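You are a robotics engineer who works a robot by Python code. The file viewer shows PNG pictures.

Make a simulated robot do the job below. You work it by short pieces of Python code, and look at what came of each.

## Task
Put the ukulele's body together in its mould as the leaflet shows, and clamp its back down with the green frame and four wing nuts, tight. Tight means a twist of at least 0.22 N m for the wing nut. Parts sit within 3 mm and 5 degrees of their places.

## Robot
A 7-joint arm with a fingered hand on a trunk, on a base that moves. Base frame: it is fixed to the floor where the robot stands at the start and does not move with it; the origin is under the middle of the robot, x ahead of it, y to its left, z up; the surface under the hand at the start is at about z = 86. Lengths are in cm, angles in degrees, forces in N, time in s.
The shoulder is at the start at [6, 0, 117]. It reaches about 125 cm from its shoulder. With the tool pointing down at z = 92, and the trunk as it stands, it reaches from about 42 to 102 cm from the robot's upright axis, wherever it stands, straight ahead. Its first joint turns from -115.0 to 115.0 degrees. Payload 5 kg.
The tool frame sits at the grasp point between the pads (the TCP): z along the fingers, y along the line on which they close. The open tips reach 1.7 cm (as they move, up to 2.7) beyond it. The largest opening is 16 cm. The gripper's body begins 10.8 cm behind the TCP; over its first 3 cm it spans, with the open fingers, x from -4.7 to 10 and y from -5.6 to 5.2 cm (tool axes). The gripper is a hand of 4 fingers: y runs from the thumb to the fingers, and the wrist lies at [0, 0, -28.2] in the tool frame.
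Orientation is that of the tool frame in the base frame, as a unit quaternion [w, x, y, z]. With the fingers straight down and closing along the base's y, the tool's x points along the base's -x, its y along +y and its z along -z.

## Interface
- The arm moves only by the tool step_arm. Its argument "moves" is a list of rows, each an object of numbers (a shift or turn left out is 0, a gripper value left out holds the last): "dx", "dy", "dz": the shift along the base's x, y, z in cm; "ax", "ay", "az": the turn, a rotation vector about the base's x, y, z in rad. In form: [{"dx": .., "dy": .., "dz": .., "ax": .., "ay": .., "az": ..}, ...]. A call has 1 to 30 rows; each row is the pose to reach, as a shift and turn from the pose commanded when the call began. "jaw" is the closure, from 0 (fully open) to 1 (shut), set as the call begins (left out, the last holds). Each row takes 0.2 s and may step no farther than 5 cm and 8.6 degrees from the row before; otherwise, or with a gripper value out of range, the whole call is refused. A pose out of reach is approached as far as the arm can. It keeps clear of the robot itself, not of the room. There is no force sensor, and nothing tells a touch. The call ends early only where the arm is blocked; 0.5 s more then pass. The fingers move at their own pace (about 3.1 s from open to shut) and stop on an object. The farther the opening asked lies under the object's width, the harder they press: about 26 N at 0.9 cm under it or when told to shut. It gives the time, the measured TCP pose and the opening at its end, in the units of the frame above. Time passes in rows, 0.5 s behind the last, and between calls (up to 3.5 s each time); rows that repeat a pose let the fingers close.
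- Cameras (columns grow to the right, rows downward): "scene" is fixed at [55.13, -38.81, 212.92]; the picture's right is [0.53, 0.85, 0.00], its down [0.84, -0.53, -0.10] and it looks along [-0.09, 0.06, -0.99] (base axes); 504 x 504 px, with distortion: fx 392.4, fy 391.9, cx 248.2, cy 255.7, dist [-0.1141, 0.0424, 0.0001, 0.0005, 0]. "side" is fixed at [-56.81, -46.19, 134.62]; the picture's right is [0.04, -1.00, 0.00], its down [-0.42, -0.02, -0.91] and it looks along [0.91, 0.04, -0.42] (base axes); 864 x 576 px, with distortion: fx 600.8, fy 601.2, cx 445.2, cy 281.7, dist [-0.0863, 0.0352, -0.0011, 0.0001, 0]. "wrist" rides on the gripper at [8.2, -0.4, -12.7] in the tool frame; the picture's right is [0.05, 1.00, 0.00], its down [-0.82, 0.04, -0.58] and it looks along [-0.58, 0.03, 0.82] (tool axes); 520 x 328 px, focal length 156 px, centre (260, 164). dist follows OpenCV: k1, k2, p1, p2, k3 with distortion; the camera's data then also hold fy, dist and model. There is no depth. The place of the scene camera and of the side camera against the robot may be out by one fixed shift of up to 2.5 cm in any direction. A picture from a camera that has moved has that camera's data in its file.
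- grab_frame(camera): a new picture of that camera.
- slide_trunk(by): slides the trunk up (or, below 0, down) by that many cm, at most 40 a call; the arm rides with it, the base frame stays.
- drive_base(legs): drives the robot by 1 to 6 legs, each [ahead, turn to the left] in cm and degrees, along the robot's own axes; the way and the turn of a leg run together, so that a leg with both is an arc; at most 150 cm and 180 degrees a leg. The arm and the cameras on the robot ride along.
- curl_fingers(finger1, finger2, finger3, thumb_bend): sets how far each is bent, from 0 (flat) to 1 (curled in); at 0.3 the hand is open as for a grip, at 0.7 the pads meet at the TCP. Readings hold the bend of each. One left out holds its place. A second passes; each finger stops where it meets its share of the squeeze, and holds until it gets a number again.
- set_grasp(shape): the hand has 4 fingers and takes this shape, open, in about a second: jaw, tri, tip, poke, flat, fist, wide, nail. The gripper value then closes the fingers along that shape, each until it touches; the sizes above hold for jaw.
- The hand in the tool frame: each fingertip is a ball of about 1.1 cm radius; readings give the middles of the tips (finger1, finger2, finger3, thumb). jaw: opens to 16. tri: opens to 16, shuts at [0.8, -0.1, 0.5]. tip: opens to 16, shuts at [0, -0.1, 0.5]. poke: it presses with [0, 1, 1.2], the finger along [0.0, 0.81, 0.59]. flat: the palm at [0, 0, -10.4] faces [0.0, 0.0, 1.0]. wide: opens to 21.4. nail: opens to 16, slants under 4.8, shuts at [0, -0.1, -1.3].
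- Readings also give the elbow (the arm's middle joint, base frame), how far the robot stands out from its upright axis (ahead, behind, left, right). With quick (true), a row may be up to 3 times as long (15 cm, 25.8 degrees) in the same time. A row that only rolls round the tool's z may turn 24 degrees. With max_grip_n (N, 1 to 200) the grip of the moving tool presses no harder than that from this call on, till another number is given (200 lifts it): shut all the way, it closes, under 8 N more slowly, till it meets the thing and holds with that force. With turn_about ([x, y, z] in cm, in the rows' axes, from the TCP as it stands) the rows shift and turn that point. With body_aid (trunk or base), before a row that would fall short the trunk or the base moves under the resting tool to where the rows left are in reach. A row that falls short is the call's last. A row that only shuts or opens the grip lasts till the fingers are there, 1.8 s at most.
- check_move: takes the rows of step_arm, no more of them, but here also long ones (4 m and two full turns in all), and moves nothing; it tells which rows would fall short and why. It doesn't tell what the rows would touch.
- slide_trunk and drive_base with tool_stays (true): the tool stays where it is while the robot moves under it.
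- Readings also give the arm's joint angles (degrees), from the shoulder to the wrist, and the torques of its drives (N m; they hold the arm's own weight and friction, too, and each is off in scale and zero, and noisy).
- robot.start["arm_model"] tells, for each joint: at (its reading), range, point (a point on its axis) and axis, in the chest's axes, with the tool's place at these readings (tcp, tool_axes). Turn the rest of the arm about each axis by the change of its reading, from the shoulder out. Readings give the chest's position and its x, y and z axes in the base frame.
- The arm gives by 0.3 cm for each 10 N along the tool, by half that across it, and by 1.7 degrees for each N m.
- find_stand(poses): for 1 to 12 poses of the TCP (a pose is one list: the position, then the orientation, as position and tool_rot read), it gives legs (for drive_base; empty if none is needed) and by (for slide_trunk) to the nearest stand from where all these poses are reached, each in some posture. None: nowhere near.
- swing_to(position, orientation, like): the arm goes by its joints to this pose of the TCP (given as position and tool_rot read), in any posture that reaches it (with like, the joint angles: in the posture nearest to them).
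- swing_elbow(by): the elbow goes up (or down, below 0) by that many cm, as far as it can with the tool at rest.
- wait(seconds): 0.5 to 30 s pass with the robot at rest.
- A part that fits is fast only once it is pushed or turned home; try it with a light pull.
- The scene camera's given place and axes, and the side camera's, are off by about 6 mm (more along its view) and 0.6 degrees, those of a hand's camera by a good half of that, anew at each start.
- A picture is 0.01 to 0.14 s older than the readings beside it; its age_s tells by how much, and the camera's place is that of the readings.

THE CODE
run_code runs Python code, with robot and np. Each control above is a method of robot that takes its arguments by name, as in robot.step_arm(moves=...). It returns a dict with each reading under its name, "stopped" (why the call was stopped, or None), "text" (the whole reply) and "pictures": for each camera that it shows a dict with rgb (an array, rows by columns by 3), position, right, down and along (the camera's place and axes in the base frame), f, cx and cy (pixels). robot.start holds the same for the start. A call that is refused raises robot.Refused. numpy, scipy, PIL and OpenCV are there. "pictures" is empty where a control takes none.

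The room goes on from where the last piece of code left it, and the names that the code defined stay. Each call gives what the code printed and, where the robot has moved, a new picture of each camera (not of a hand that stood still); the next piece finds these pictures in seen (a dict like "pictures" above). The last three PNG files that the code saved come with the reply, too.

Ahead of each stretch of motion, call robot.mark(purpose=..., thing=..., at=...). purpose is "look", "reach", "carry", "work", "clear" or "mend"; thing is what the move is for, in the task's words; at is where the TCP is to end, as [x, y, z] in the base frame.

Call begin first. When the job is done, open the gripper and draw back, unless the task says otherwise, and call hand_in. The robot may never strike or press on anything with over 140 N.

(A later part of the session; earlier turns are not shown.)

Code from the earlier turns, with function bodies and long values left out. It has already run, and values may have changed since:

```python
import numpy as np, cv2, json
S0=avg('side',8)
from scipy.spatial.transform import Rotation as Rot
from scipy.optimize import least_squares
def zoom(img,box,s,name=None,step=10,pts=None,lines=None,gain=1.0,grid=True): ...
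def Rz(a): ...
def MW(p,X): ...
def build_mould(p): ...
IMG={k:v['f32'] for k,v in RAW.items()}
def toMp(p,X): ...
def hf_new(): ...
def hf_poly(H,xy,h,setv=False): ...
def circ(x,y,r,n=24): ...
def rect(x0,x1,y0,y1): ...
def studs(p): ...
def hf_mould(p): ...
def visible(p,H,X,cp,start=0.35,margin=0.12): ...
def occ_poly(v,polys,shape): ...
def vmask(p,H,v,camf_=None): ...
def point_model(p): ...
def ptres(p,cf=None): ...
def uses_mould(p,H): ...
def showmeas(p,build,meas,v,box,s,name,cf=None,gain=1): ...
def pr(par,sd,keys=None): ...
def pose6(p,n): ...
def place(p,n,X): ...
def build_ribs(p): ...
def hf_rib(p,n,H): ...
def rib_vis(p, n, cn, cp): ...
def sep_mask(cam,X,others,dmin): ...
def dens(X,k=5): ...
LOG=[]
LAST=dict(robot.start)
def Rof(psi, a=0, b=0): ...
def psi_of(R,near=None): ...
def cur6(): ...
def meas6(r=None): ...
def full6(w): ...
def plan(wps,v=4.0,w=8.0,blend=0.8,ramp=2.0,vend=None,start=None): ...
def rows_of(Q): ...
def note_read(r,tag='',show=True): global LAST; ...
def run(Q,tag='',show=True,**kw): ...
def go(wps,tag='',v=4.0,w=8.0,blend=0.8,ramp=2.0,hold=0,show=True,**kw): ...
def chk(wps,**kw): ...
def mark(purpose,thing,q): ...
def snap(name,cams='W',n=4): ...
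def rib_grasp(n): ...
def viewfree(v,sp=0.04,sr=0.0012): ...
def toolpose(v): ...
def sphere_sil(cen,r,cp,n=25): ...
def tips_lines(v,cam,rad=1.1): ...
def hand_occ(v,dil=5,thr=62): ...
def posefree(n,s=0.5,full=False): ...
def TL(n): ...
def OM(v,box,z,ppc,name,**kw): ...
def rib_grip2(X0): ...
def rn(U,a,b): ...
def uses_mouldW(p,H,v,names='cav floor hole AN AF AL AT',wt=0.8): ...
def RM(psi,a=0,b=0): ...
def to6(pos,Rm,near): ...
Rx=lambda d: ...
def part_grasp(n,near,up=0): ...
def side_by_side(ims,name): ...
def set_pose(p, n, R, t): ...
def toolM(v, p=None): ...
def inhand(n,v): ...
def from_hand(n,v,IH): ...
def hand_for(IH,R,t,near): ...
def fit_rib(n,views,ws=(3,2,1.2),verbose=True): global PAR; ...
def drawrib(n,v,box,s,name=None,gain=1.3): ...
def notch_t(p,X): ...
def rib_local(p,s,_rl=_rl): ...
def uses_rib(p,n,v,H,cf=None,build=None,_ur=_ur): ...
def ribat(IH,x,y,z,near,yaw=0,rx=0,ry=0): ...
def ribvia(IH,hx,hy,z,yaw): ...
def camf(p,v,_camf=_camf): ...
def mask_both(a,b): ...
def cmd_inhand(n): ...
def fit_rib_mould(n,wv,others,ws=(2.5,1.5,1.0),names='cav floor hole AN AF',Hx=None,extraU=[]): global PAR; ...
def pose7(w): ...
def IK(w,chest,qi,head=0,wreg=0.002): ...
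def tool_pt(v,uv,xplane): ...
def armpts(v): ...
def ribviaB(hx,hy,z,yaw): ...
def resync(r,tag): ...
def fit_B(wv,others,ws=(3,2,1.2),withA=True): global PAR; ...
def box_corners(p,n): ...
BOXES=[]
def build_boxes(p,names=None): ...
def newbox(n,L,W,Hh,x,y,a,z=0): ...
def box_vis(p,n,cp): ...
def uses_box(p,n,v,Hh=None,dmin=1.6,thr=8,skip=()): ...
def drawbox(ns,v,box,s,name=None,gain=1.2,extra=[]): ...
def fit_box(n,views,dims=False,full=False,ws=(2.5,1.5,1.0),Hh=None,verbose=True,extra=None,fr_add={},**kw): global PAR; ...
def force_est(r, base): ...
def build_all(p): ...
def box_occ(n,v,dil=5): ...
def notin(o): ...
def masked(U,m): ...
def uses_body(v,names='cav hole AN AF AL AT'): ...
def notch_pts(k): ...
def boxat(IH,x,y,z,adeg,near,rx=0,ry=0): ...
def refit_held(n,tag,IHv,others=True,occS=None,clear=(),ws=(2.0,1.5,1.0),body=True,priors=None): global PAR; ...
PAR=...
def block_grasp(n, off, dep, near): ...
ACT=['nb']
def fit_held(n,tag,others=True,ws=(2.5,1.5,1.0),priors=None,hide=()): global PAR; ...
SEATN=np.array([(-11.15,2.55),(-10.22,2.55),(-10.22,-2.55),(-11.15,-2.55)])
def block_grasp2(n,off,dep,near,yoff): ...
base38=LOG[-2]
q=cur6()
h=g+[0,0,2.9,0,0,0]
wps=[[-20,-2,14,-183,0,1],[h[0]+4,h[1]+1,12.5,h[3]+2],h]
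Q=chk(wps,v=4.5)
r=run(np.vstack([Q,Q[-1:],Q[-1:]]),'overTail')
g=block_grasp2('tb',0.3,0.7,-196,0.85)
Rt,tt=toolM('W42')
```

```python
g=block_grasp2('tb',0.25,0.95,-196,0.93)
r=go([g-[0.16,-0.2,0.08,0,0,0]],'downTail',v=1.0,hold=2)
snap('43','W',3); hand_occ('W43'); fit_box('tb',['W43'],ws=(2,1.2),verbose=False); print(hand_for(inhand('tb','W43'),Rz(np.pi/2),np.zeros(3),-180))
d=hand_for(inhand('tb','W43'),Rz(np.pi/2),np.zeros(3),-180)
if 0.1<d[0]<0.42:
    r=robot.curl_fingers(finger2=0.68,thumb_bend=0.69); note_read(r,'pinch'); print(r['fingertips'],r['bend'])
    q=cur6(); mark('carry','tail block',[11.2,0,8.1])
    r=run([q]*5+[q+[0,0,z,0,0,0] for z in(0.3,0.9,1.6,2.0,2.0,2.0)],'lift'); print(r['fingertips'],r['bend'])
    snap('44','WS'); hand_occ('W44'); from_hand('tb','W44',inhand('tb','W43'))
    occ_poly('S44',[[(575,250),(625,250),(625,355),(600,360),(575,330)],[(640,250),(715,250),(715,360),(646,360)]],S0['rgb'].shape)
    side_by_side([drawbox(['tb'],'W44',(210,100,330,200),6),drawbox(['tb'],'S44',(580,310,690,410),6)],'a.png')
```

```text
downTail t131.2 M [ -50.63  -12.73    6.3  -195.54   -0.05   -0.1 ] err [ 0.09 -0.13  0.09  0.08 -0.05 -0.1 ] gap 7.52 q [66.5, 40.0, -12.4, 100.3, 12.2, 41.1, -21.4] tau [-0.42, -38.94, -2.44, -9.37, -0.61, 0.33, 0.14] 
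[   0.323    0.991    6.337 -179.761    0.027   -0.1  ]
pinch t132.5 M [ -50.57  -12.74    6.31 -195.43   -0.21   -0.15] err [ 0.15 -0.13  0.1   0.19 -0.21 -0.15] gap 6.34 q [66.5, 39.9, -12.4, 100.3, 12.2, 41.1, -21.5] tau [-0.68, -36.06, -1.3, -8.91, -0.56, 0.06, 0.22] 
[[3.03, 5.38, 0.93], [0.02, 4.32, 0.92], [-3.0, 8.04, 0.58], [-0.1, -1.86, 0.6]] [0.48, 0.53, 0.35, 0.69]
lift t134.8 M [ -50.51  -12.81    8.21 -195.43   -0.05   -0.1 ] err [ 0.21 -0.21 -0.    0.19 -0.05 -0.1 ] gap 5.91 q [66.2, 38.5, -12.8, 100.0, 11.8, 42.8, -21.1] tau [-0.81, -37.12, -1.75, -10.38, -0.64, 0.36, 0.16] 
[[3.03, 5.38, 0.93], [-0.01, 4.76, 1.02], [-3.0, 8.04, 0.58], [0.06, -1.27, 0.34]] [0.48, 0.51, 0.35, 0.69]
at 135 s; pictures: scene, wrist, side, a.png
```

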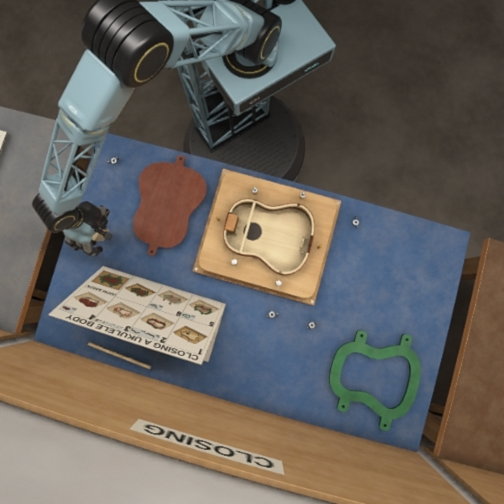

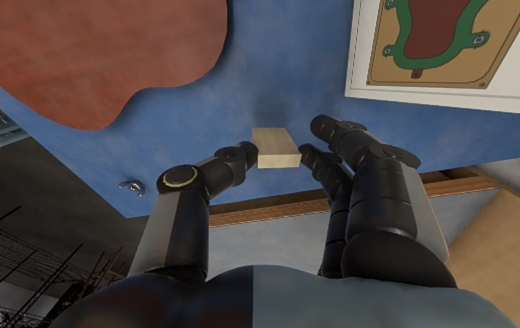

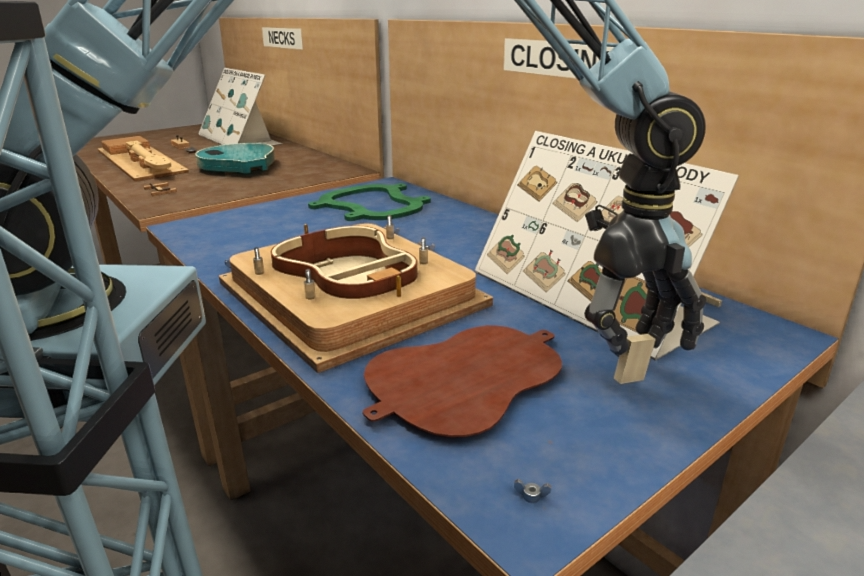

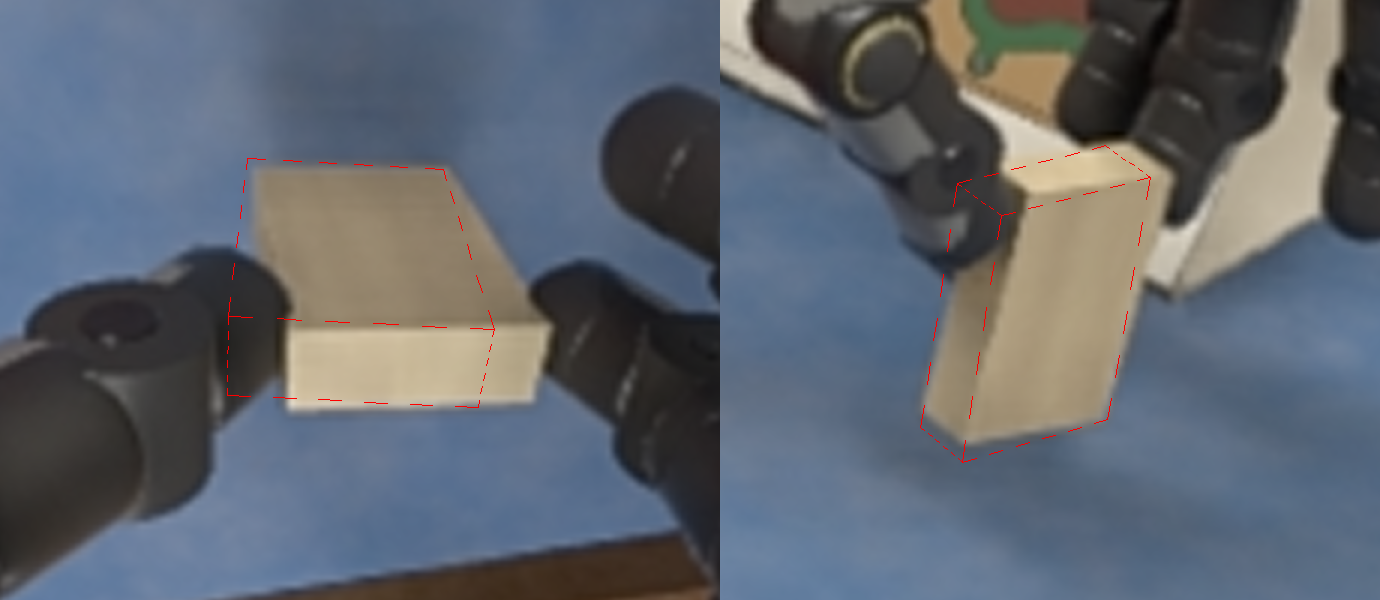

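```python
print({k:round(v,3) for k,v in PAR.items() if k.startswith('tb')})
print(cur6(), meas6())
print(LAST.keys() if isinstance(LAST,dict) else type(LAST))
```

```text
{'tbL': np.float64(4.163), 'tbW': np.float64(1.522), 'tbH': 6.44, 'tbx': np.float64(-51.192), 'tby': np.float64(-13.705), 'tba': np.float64(1.296), 'tbz': np.float64(2.07), 'tbrx': np.float64(-0.001), 'tbry': np.float64(0.0)}
[ -50.722  -12.605    8.21  -195.62     0.       0.   ] [ -50.513  -12.813    8.208 -195.426   -0.055   -0.101]
dict_keys(['stopped', 'text', 't', 'position', 'tool_rot', 'finger_gap', 'shape', 'bend', 'fingertips', 'joint angles', 'joint torques', 'elbow', "joints allow a turn about the tool's z of", 'trunk travel left (down, up)', 'robot x, y, heading', 'stands out', 'chest position', 'chest axes', 'pictures'])
at 135 s; pictures: none, as the robot has not moved
```

```python
print(ACT, BOXES)
for sgn in (1,):
    R0,t0=pose6(PAR,'tb')
    Rt,tt=toolM('W44')
    print('tool y in M',Rt[:,1],'tool x',Rt[:,0], tt)
    print('block axes',R0, t0)
    # roll so that the top goes toward +tool y
    ax=np.cross([0,0,1],Rt[:,1]); ax/=np.linalg.norm(ax)
    R1=Rot.from_rotvec(ax*np.radians(7)).as_matrix()@R0
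    P0=dict(PAR)
    set_pose(PAR,'tb',R1,t0)
    print(inhand('tb','W44'))
c=camf(PAR,'W44'); uv=c.proj(place(PAR,'tb',box_corners(PAR,'tb'))); print(uv.round(1))
c2=camf(PAR,'S44'); uv2=c2.proj(place(PAR,'tb',box_corners(PAR,'tb'))); print(uv2.round(1))
a=drawbox(['tb'],'W44',(200,110,340,220),7)
m=uv2.mean(0)
b=drawbox(['tb'],'S44',(m[0]-40,m[1]-55,m[0]+40,m[1]+55),7)
side_by_side([a,b],'a.png')
zoom(IMG['W44'],(0,0,520,328),2.5,'b.png',grid=False,gain=1.2)
```

```text
['nb'] ['nb', 'tb', 's0', 'sb', 'lb']
tool y in M [-0.267 -0.964 -0.   ] tool x [ 0.964 -0.267  0.003] [-50.62  -12.834   8.407]
block axes [[ 0.271 -0.963 -0.001]
 [ 0.963  0.271  0.001]
 [-0.    -0.001  1.   ]] [-51.192 -13.705   2.07 ]
(array([[ 0.005, -1.   ,  0.002],
       [-0.993, -0.004,  0.121],
       [-0.121, -0.002, -0.993]]), array([-0.338,  0.993,  6.336]))
[[283.1 127. ]
 [250.9 126.8]
 [281.5 137.8]
 [250.6 137.8]
 [299.4 153.2]
 [256.2 153.9]
 [296.3 166. ]
 [255.5 167.1]]
[[636.7 375.5]
 [613.4 379.2]
 [643.9 381.1]
 [620.3 385. ]
 [647.9 334.7]
 [624.2 337.6]
 [655.5 339.9]
 [631.5 342.9]]
at 135 s; pictures: a.png, b.png
```

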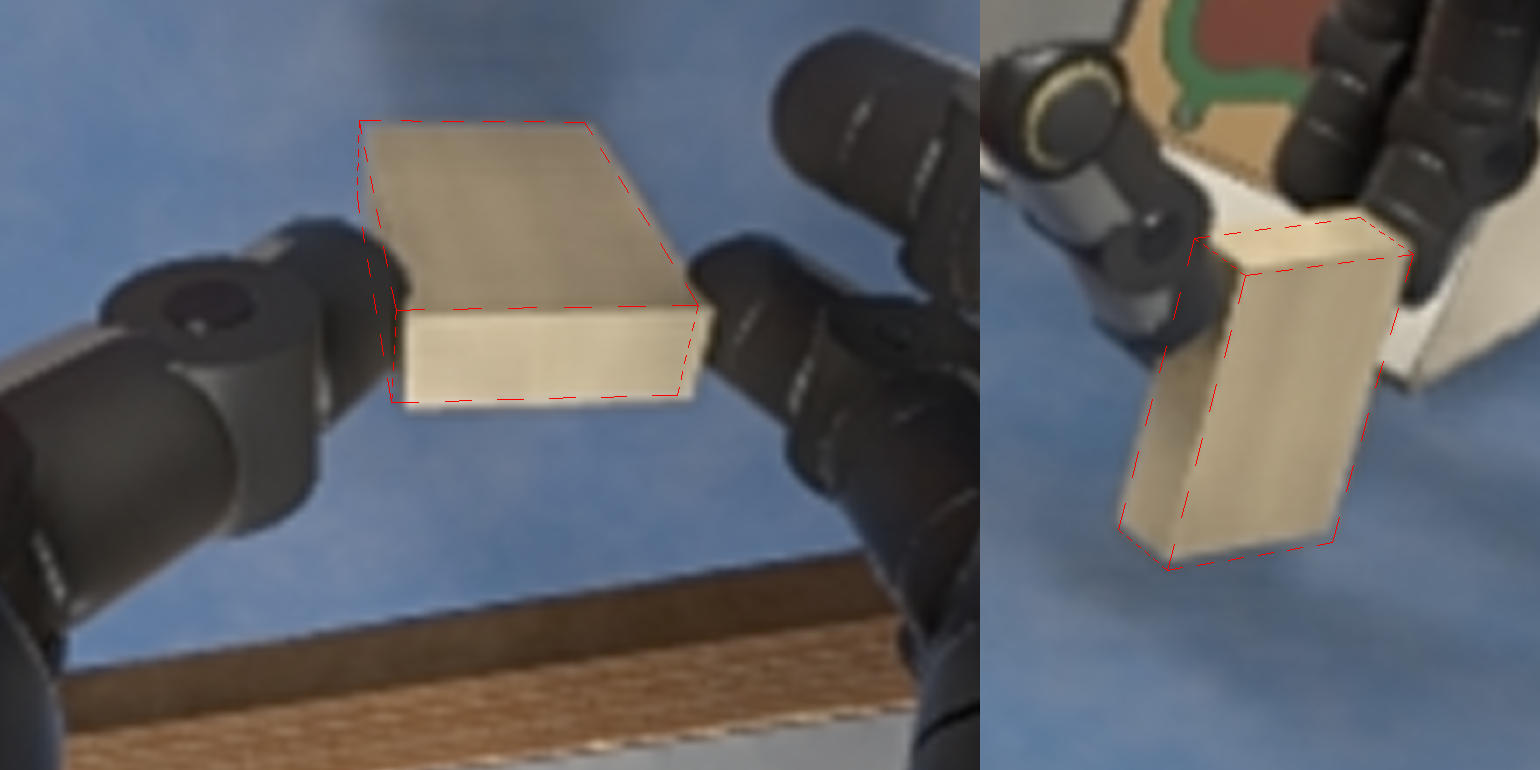

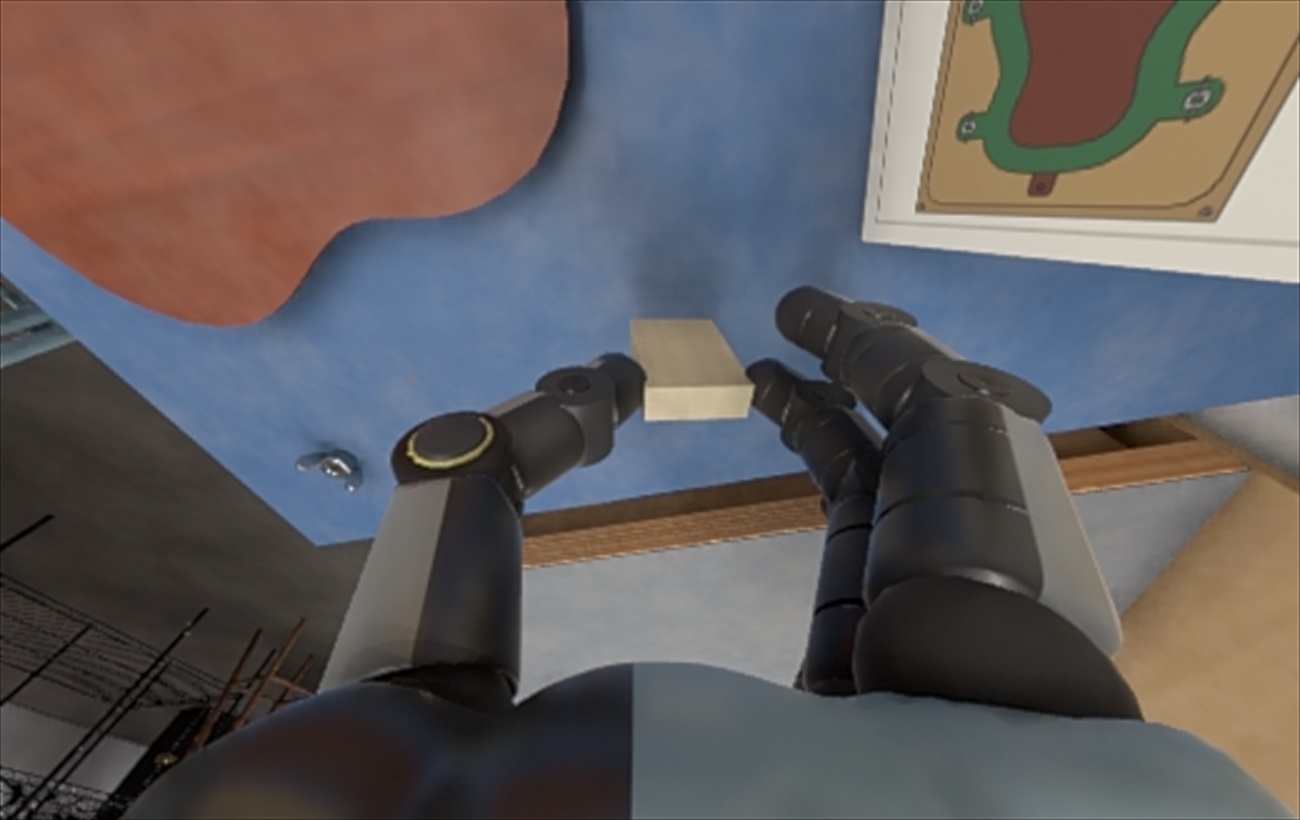

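```python
R0,t0=pose6(PAR,'tb'); Rt,tt=toolM('W44')
R1=Rot.from_rotvec(ax*np.radians(1.5)).as_matrix()@R0
set_pose(PAR,'tb',R1,t0+[0,0,0.12])
meas=fit_box('tb',['W44','S44'],full=True,ws=(2.5,2,1.5,1.2))
IH=inhand('tb','W44'); print(IH)
print('cmd',cmd_inhand('tb'))
a=drawbox(['tb'],'W44',(200,110,340,220),7)
b=drawbox(['tb'],'S44',(m[0]-40,m[1]-55,m[0]+40,m[1]+55),7)
side_by_side([a,b],'a.png')
Cn=box_corners(PAR,'tb')@IH[0].T+IH[1]; print(Cn.round(2))
```

```text
{'tbx': (-51.072, 0.014), 'tby': (-13.763, 0.014), 'tba': (1.297, 0.005), 'tbz': (2.26, 0.009), 'tbrx': (-0.015, 0.003), 'tbry': (-0.109, 0.004)}
(array([[ 0.003, -1.   , -0.012],
       [-0.994, -0.005,  0.109],
       [-0.109,  0.012, -0.994]]), array([-0.206,  1.017,  6.147]))
cmd (array([[ 0.001, -1.   , -0.015],
       [-0.994, -0.002,  0.109],
       [-0.109,  0.015, -0.994]]), array([-0.026,  1.21 ,  5.95 ]))
[[ 0.55  3.09  6.36]
 [ 0.56 -1.05  5.91]
 [-0.97  3.08  6.38]
 [-0.96 -1.06  5.93]
 [ 0.47  3.79 -0.04]
 [ 0.48 -0.35 -0.49]
 [-1.05  3.78 -0.02]
 [-1.04 -0.35 -0.47]]
at 135 s; pictures: a.png
```

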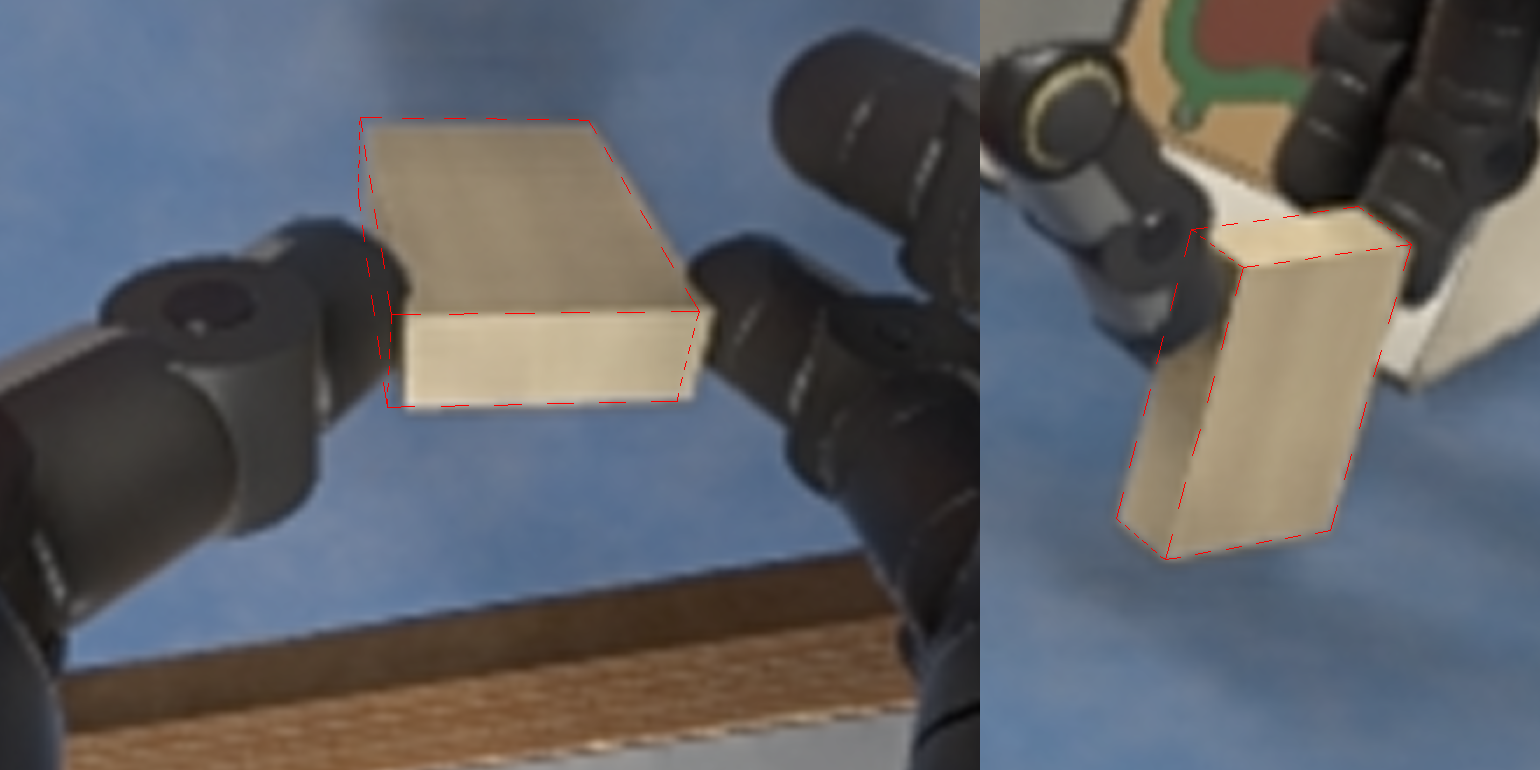

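```python
for k in('dx','dy','dz','rx','ry','rz'): PAR['W44'+k]=0.0
d=Rz(PAR['mth'])@(-0.2*Rt[:,1])
c=camf(PAR,'W44')
obs={4:(200+712/7-0.5+0.07,110+308/7-0.43),5:(200+404/7-0.43,110+313/7-0.43),6:(200+695/7-0.43,110+399/7-0.43),7:(200+404/7-0.43,110+409/7-0.43),0:(200+588/7-0.43,110+125/7-0.43),1:(200+362/7-0.43,110+126/7-0.43)}
def f(z):
    p=dict(PAR); p.update(zip(['tbx','tby','tbz','tba','tbrx','tbry'],z))
    uv=c.proj(place(p,'tb',box_corners(p,'tb')))
    return np.r_[np.concatenate([uv[k]-obs[k] for k in obs])]
z0=[PAR[k] for k in ['tbx','tby','tbz','tba','tbrx','tbry']]
s=least_squares(f,z0); print(s.x,np.degrees(s.x[3:]),s.fun.round(2))
PS=dict(PAR)
PAR.update(zip(['tbx','tby','tbz','tba','tbrx','tbry'],s.x))
meas=fit_box('tb',['W44'],full=True,ws=(1.2,1.0))
IH=inhand('tb','W44'); print(IH)
Cn=box_corners(PAR,'tb')@IH[0].T+IH[1]; print(Cn.round(2))
a=drawbox(['tb'],'W44',(200,110,340,220),7)
b=drawbox(['tb'],'S44',(m[0]-40,m[1]-55,m[0]+40,m[1]+55),7)
side_by_side([a,b],'a.png')
```

```text
[-51.172 -13.769   2.369   1.302   0.015  -0.133] [74.615  0.841 -7.645] [ 0.26 -0.27  0.33  0.19 -0.39 -0.08 -0.35  0.1   0.21  0.07 -0.06  0.01]
{'tbx': (-51.236, 0.027), 'tby': (-13.828, 0.016), 'tba': (1.302, 0.006), 'tbz': (2.175, 0.061), 'tbrx': (-0.0, 0.004), 'tbry': (-0.128, 0.006)}
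(array([[-0.001, -1.   ,  0.003],
       [-0.992,  0.001,  0.128],
       [-0.128, -0.003, -0.992]]), array([-0.347,  1.123,  6.232]))
[[ 0.42  3.19  6.5 ]
 [ 0.41 -0.94  5.97]
 [-1.11  3.19  6.5 ]
 [-1.11 -0.94  5.96]
 [ 0.43  4.01  0.11]
 [ 0.43 -0.12 -0.42]
 [-1.09  4.01  0.11]
 [-1.09 -0.12 -0.42]]
at 135 s; pictures: a.png
```

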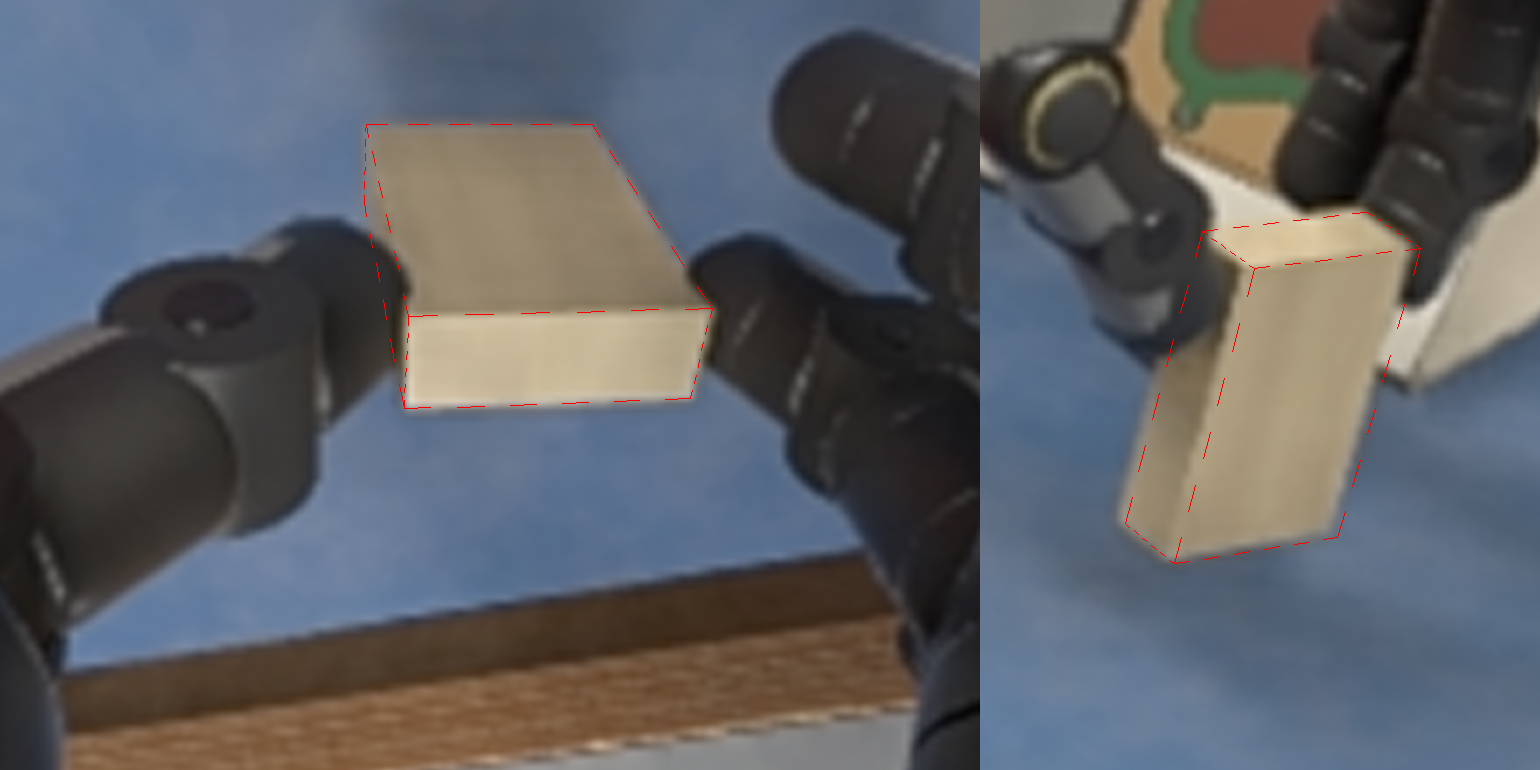

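```python
IHtb=inhand('tb','W44')
print(SEATN)
tips=np.array(LAST['fingertips'])
def tbpose(xin,y,z,lean,IH=None):
    # xin,z: the block's inner bottom edge (the side toward the cavity); lean: top toward -X
    IH=IH or IHtb
    R=Rot.from_rotvec([0,-np.radians(lean),0]).as_matrix()@Rz(np.radians(-90))
    t=np.array([xin,y,z])+R@np.array([0,PAR['tbW']/2,0])
    return hand_for(IH,R,t,0)
for q in (tbpose(11.65,0,1.82,9),tbpose(11.2,0,3.6,9)):
    print(q.round(2)); print((tips@RM(*q[3:]).T+q[:3]).round(2))
cv_=build_ribs(PAR); print(list(cv_))
for k in cv_:
    X=toMp(PAR,cv_[k]); X=X[X[:,0]>9]
    if k[1:] in('to','li','ti') : print(k,X[::2,:2].round(2).tolist())
```

```text
[[-11.15   2.55]
 [-10.22   2.55]
 [-10.22  -2.55]
 [-11.15  -2.55]]
[11.13 -1.91  7.85  0.51  7.37 -8.8 ]
[[ 8.18  3.55  7.15]
 [11.21  2.94  7.45]
 [14.03  6.14  8.76]
 [11.15 -3.13  7.35]]
[10.68 -1.91  9.63  0.51  7.37 -8.8 ]
[[ 7.73  3.55  8.93]
 [10.76  2.94  9.23]
 [13.58  6.14 10.54]
 [10.7  -3.13  9.13]]
['Ato', 'Abo', 'Abi', 'Alo', 'Ali', 'Alb', 'Ae0o', 'Ae0i', 'Ae1o', 'Ae1i', 'An0p', 'An0m', 'An1p', 'An1m', 'Bto', 'Bbo', 'Bbi', 'Blo', 'Bli', 'Blb', 'Be0o', 'Be0i', 'Be1o', 'Be1i', 'Bn0p', 'Bn0m', 'Bn1p', 'Bn1m', 'a0to', 'a0bo', 'a0bi', 'a0lo', 'a0li', 'a0lb', 'a0e0o', 'a0e0i', 'a0e1o', 'a0e1i', 'a0n0p', 'a0n0m', 'a0n1p', 'a0n1m']
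Ato [[13.58, -0.14], [13.57, -1.11], [13.54, -2.08], [13.47, -3.05], [13.35, -4.03], [13.18, -5.01], [12.93, -5.99], [12.6, -6.95], [12.17, -7.86], [11.61, -8.7], [10.92, -9.45], [10.14, -10.08], [9.26, -10.59]]
Ali [[12.61, -3.01], [12.5, -3.91], [12.34, -4.81], [12.12, -5.69], [11.84, -6.54], [11.47, -7.33], [11.02, -8.05], [10.47, -8.7], [9.82, -9.25], [9.1, -9.71]]
Bto [[13.57, -0.01], [13.57, 0.95], [13.55, 1.92], [13.48, 2.89], [13.37, 3.87], [13.21, 4.86], [12.97, 5.84], [12.65, 6.8], [12.21, 7.71], [11.66, 8.56], [10.99, 9.31], [10.2, 9.95], [9.33, 10.46]]
Bli [[12.62, 2.86], [12.52, 3.76], [12.37, 4.66], [12.16, 5.54], [11.88, 6.39], [11.52, 7.19], [11.07, 7.91], [10.52, 8.56], [9.88, 9.12], [9.17, 9.58]]
at 135 s; pictures: none, as the robot has not moved
```

```python
h=tbpose(10.9,0,4.6,8.7); print(h.round(2))
c0=cur6()
wps=[[-50,-12.2,13,-190,0,0],[-36,-8.5,18.5,-150,1,-1],[-8,-3,19,-62,5,-6],[8.5,-1.9,18,-6,7.2,-8.3],list(h+[-0.3,0,4,0,0,0]),list(h)]
Q=chk(wps,v=4.2,w=8.2,blend=1.0)
print(Q.round(1))
```

```text
[10.41 -1.91 10.63  0.49  7.36 -8.5 ]
27 rows: every row is in reach
[[ -50.4  -12.5    9.2 -194.     0.    -0. ]
 [ -49.   -12.    11.9 -188.4    0.1   -0.1]
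 [ -46.5  -11.3   14.1 -180.3    0.2   -0.2]
 [ -43.8  -10.6   15.4 -172.2    0.4   -0.4]
 [ -41.    -9.8   16.5 -164.1    0.6   -0.7]
 [ -38.2   -9.1   17.5 -156.1    0.9   -0.9]
 [ -35.4   -8.4   18.2 -148.     1.1   -1.2]
 [ -32.8   -7.9   18.5 -139.9    1.5   -1.6]
 [ -30.2   -7.4   18.6 -131.8    1.8   -2. ]
 [ -27.6   -6.9   18.6 -123.8    2.2   -2.5]
 [ -25.1   -6.4   18.7 -115.7    2.6   -2.9]
 [ -22.5   -5.9   18.7 -107.6    2.9   -3.4]
 [ -19.9   -5.3   18.8  -99.5    3.3   -3.9]
 [ -17.4   -4.8   18.8  -91.5    3.7   -4.3]
 [ -14.8   -4.3   18.9  -83.4    4.    -4.8]
 [ -12.2   -3.8   18.9  -75.3    4.4   -5.2]
 [  -9.7   -3.4   18.9  -67.3    4.8   -5.7]
 [  -7.2   -3.    18.9  -59.2    5.1   -6.1]
 [  -4.8   -2.8   18.8  -51.1    5.4   -6.4]
 [  -2.4   -2.6   18.7  -43.     5.7   -6.8]
 [  -0.    -2.5   18.5  -34.9    6.1   -7.1]
 [   2.4   -2.3   18.4  -26.9    6.4   -7.4]
 [   4.7   -2.2   18.1  -18.8    6.7   -7.8]
 [   7.1   -2.    17.4  -10.7    7.    -8.1]
 [   9.3   -1.9   14.6   -3.1    7.3   -8.4]
 [  10.2   -1.9   11.6   -0.2    7.3   -8.5]
 [  10.4   -1.9   10.6    0.5    7.4   -8.5]]
at 135 s; pictures: scene, wrist, side
```

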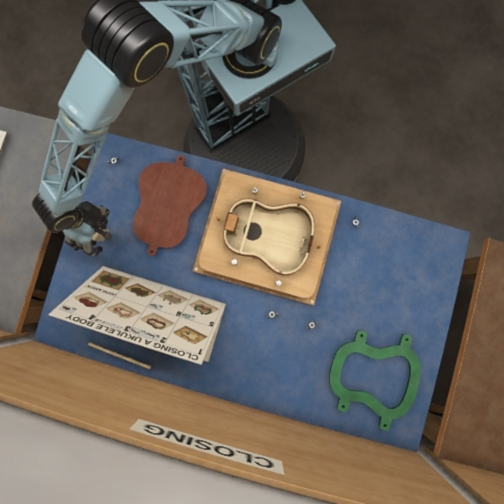

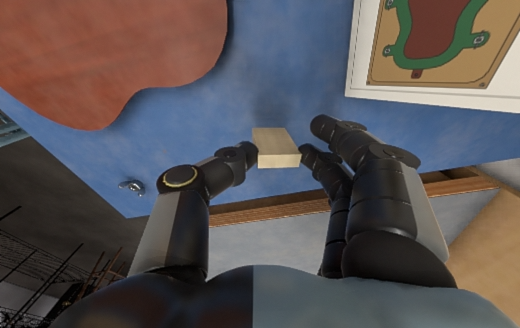

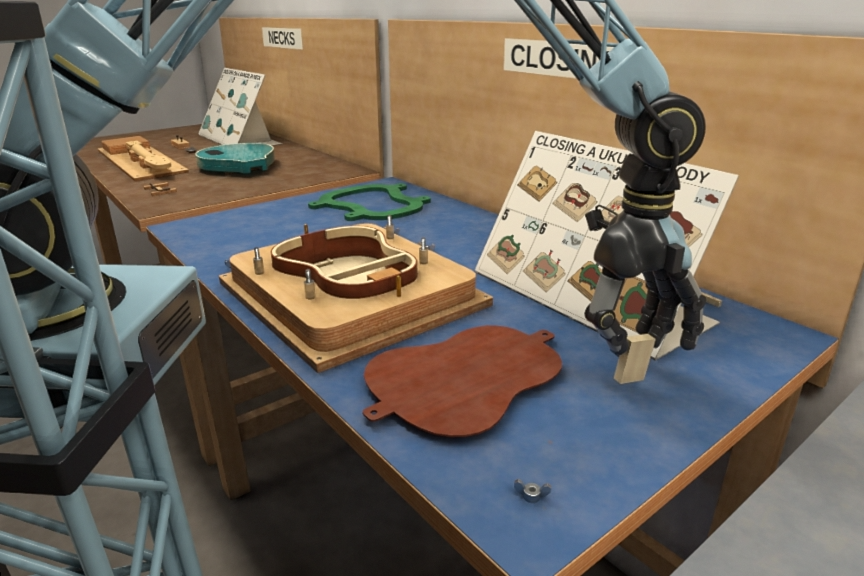

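```python
mark('carry','tail block',tbpose(11.65,0,1.82,8.7))
Q1=plan(wps[:4]+[list(h+[-0.2,0,5.5,0,0,0])],v=4.2,w=8.2,blend=1.0)
tail=np.array([h+[-0.14,0,3.8,0,0,0],h+[-0.08,0,2.2,0,0,0],h+[-0.03,0,0.9,0,0,0],h+[0,0,0.2,0,0,0],h,h])
Q=np.vstack([Q1[:-1],tail]); print(np.abs(np.diff(Q,axis=0)).max(0), Q[-9:].round(1))
r=run(Q,'tb hover')
snap('45','WSC'); print(r['fingertips'])
viewfree('W45'); hand_occ('W45'); from_hand('tb','W45',IHtb)
a=drawbox(['tb'],'W45',(170,70,370,230),6,'a.png')
```

```text
[2.751 0.726 2.679 7.89  0.358 0.447] [[  5.8  -2.1  18.  -15.3   6.8  -7.9]
 [  8.   -2.   17.4  -7.4   7.1  -8.2]
 [  9.7  -1.9  16.5  -1.5   7.3  -8.4]
 [ 10.3  -1.9  14.4   0.5   7.4  -8.5]
 [ 10.3  -1.9  12.8   0.5   7.4  -8.5]
 [ 10.4  -1.9  11.5   0.5   7.4  -8.5]
 [ 10.4  -1.9  10.8   0.5   7.4  -8.5]
 [ 10.4  -1.9  10.6   0.5   7.4  -8.5]
 [ 10.4  -1.9  10.6   0.5   7.4  -8.5]]
tb hover t141.8 M [10.61 -2.08 10.91  0.38  7.56 -8.6 ] err [ 0.2  -0.17  0.27 -0.11  0.2  -0.1 ] gap 5.89 q [51.9, 34.5, 37.1, 113.5, -13.5, 41.0, -141.0] tau [-1.3, -30.28, 6.67, -8.83, -0.27, 0.42, 0.24] 
[[3.03, 5.38, 0.93], [-0.01, 4.76, 1.02], [-3.0, 8.04, 0.58], [0.06, -1.27, 0.34]]
at 142 s; pictures: scene, wrist, side, a.png
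```

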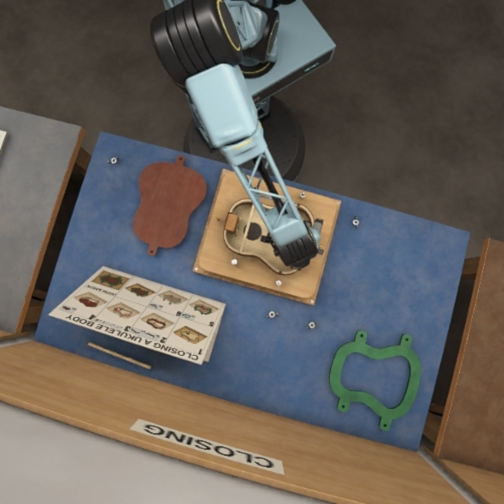

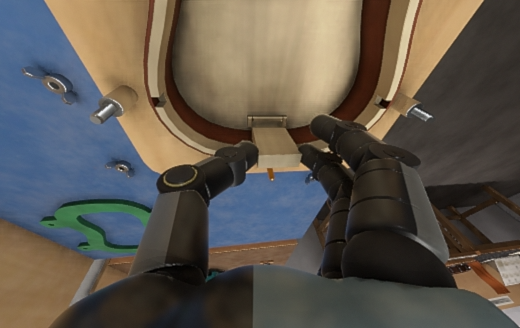

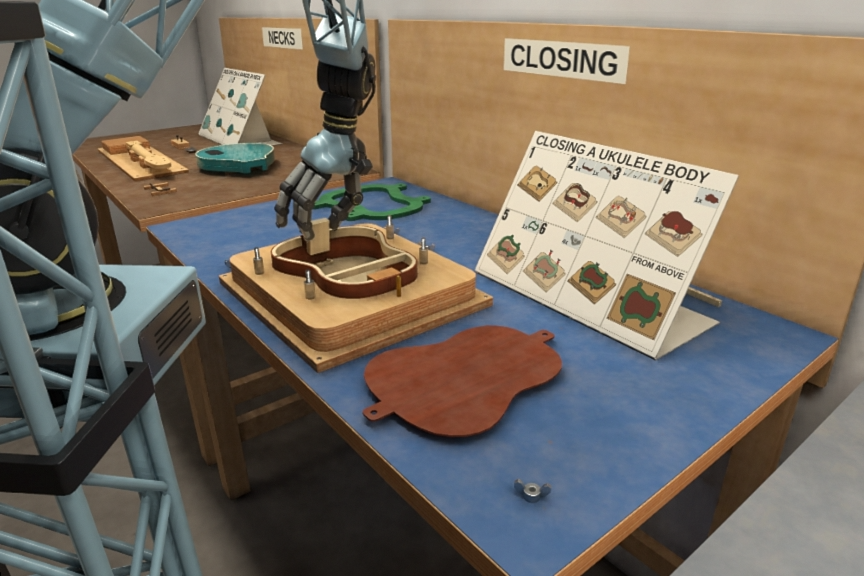

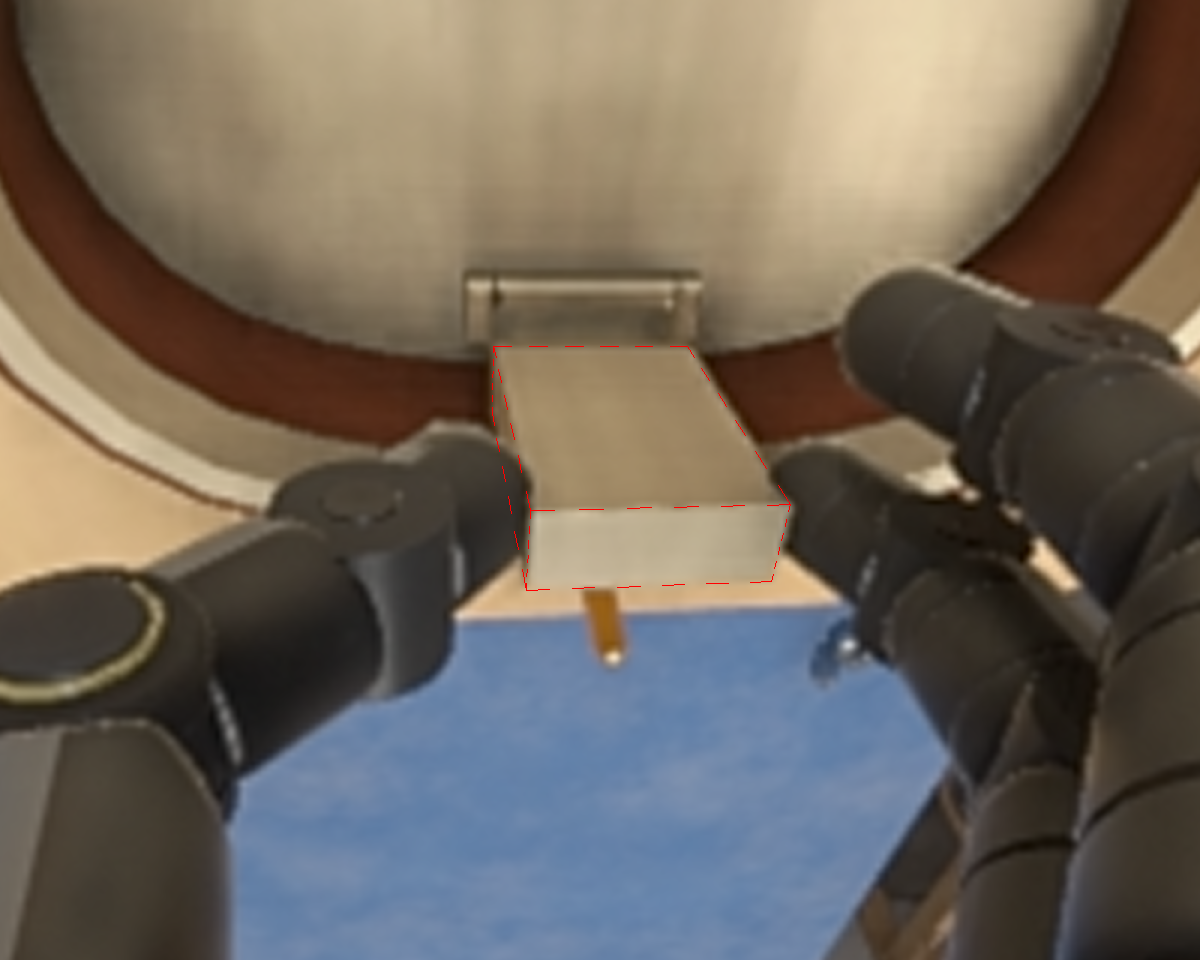

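```python
ACT=['nb','tb']
meas=fit_held('tb','45',others=False,ws=(2,1.5,1.0))
print(inhand('tb','W45'))
IH2=inhand('tb','W45')
from_hand('tb','W45',IHtb)
C=toMp(PAR,place(PAR,'tb',box_corners(PAR,'tb'))); print(C.round(2))
Rt,tt=toolM('W45'); print('tool',tt, tt-cur6()[:3], tt-meas6()[:3])
a=OM('W45',(9,15,-4,4),2.42,110,None,step=1,lines=[([(11.55,-2.15),(11.55,2.15)],(255,0,0)),([(11.55,-2.15),(13.2,-2.15)],(255,0,0)),([(11.55,2.15),(13.2,2.15)],(255,0,0))],gain=1.1)
b=OM('W45',(9,15,-4,4),1.82,110,None,step=1,lines=[([(11.55,-2.15),(11.55,2.15)],(255,0,0)),([(11.55,-2.15),(13.2,-2.15)],(255,0,0)),([(11.55,2.15),(13.2,2.15)],(255,0,0))],gain=1.1)
side_by_side([a,b],'a.png')
showmeas(PAR,build_all,meas,'W45',(60,0,460,200),3.5,'b.png',cf=camf)
```

```text
tb xyz [11.944 -0.299  4.845] deg [-90.19   8.95   0.29] view [ 0.05 -0.09 -0.04]
(array([[-0.007, -1.   ,  0.006],
       [-0.992,  0.008,  0.128],
       [-0.128, -0.005, -0.992]]), array([-0.338,  1.145,  6.22 ]))
[[11.22  1.77  4.73]
 [11.18 -2.39  4.7 ]
 [12.73  1.75  4.96]
 [12.69 -2.41  4.94]
 [10.24  1.74 11.09]
 [10.2  -2.42 11.07]
 [11.74  1.72 11.33]
 [11.7  -2.44 11.3 ]]
tool [10.687 -2.253 10.737] [ 0.277 -0.344  0.103] [ 0.076 -0.178 -0.172]
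at 142 s; pictures: a.png, b.png
```

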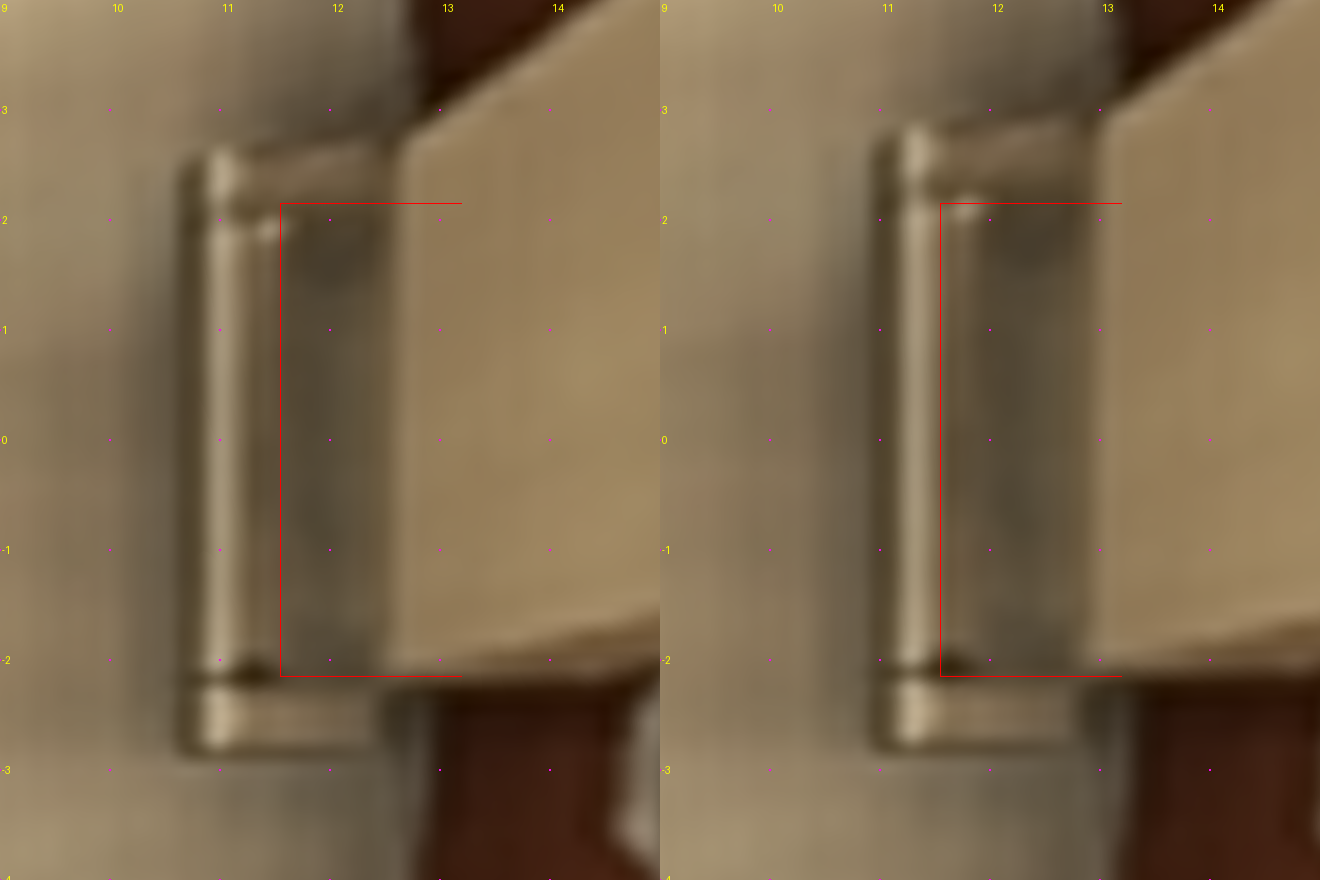

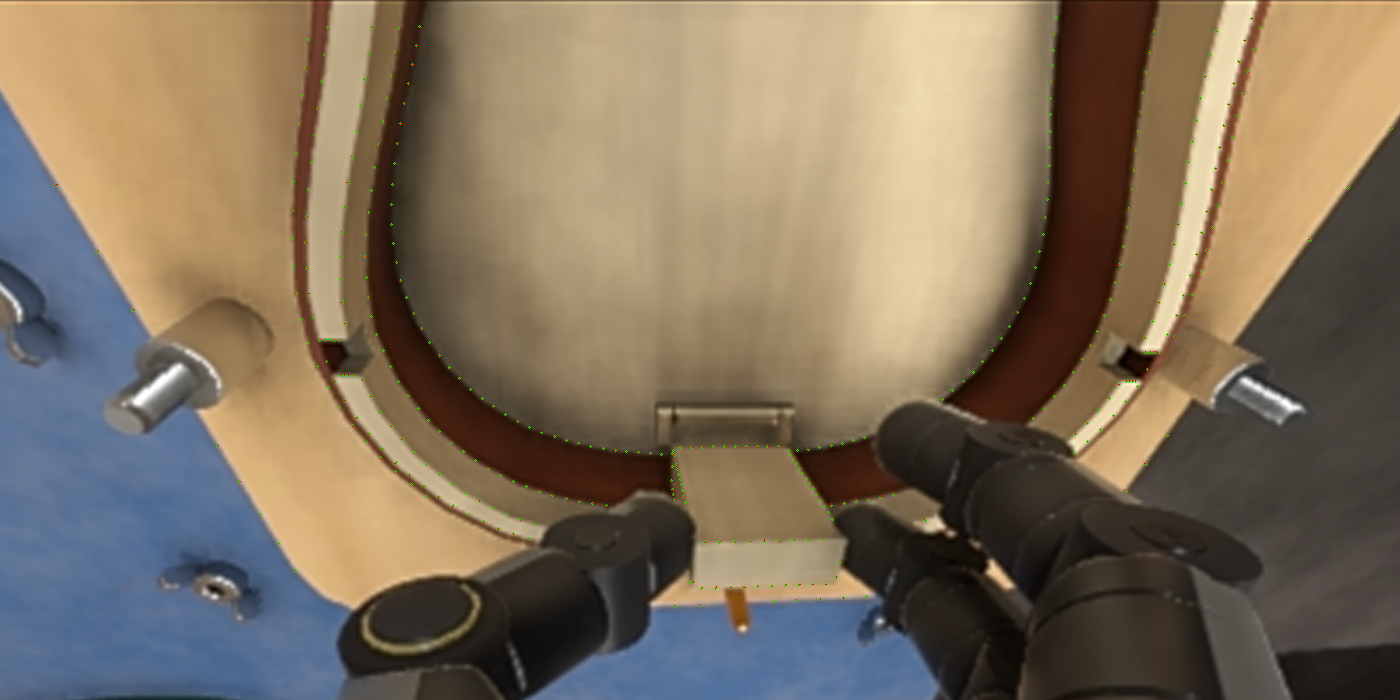

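```python
c0=cur6(); base45=LAST
tgt=c0+[0.44,0.29,-2.8,0.3,0,0.1]
Q=np.array([c0+[0.15,0.12,-0.3,0.1,0,0],c0+[0.36,0.26,-0.9,0.3,0,0.1],c0+[0.44,0.29,-1.6,0.3,0,0.1],tgt+[0,0,0.7,0,0,0],tgt+[0,0,0.35,0,0,0],tgt+[0,0,0.1,0,0,0],tgt,tgt])
r=run(Q,'tb in'); print(force_est(r,base45).round(1), r['fingertips'])
snap('46','WSC')
viewfree('W46'); hand_occ('W46')
for k in ('dx','dy','dz','rx','ry','rz'): PAR['W46'+k]=PAR['W45'+k]
from_hand('tb','W46',IHtb)
meas=fit_held('tb','46',others=False,ws=(2,1.5,1.0))
print(inhand('tb','W46'))
C=toMp(PAR,place(PAR,'tb',box_corners(PAR,'tb'))); print(C.round(2))
a=drawbox(['tb'],'W46',(190,90,350,210),7,'a.png')
zoom(IMG['S46'],(250,170,400,290),7,'b.png',grid=False,gain=1.2)
```

```text
tb in t143.5 M [11.06 -1.81  7.93  0.64  7.47 -8.55] err [ 0.21 -0.19  0.09 -0.16  0.11 -0.14] gap 5.79 q [50.4, 36.8, 35.7, 114.1, -15.2, 38.2, -140.2] tau [-1.5, -31.51, 6.42, -7.0, -0.19, 0.86, 0.19] 
[ 2.  -0.7 -1.1] [[3.03, 5.38, 0.93], [-0.01, 4.76, 1.02], [-3.0, 8.04, 0.58], [0.06, -1.13, 0.32]]
tb xyz [12.039 -0.281  2.245] deg [-92.49   8.37  -3.06] view [-0.03 -0.09  0.07]
(array([[ 0.036, -0.999, -0.006],
       [-0.981, -0.037,  0.191],
       [-0.191, -0.001, -0.982]]), array([-0.158,  0.857,  5.961]))
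[[11.38  1.83  2.02]
 [11.19 -2.33  2.24]
 [12.89  1.77  2.24]
 [12.69 -2.39  2.47]
 [10.46  2.21  8.39]
 [10.27 -1.94  8.61]
 [11.97  2.15  8.61]
 [11.77 -2.    8.83]]
at 144 s; pictures: scene, wrist, side, a.png, b.png
```

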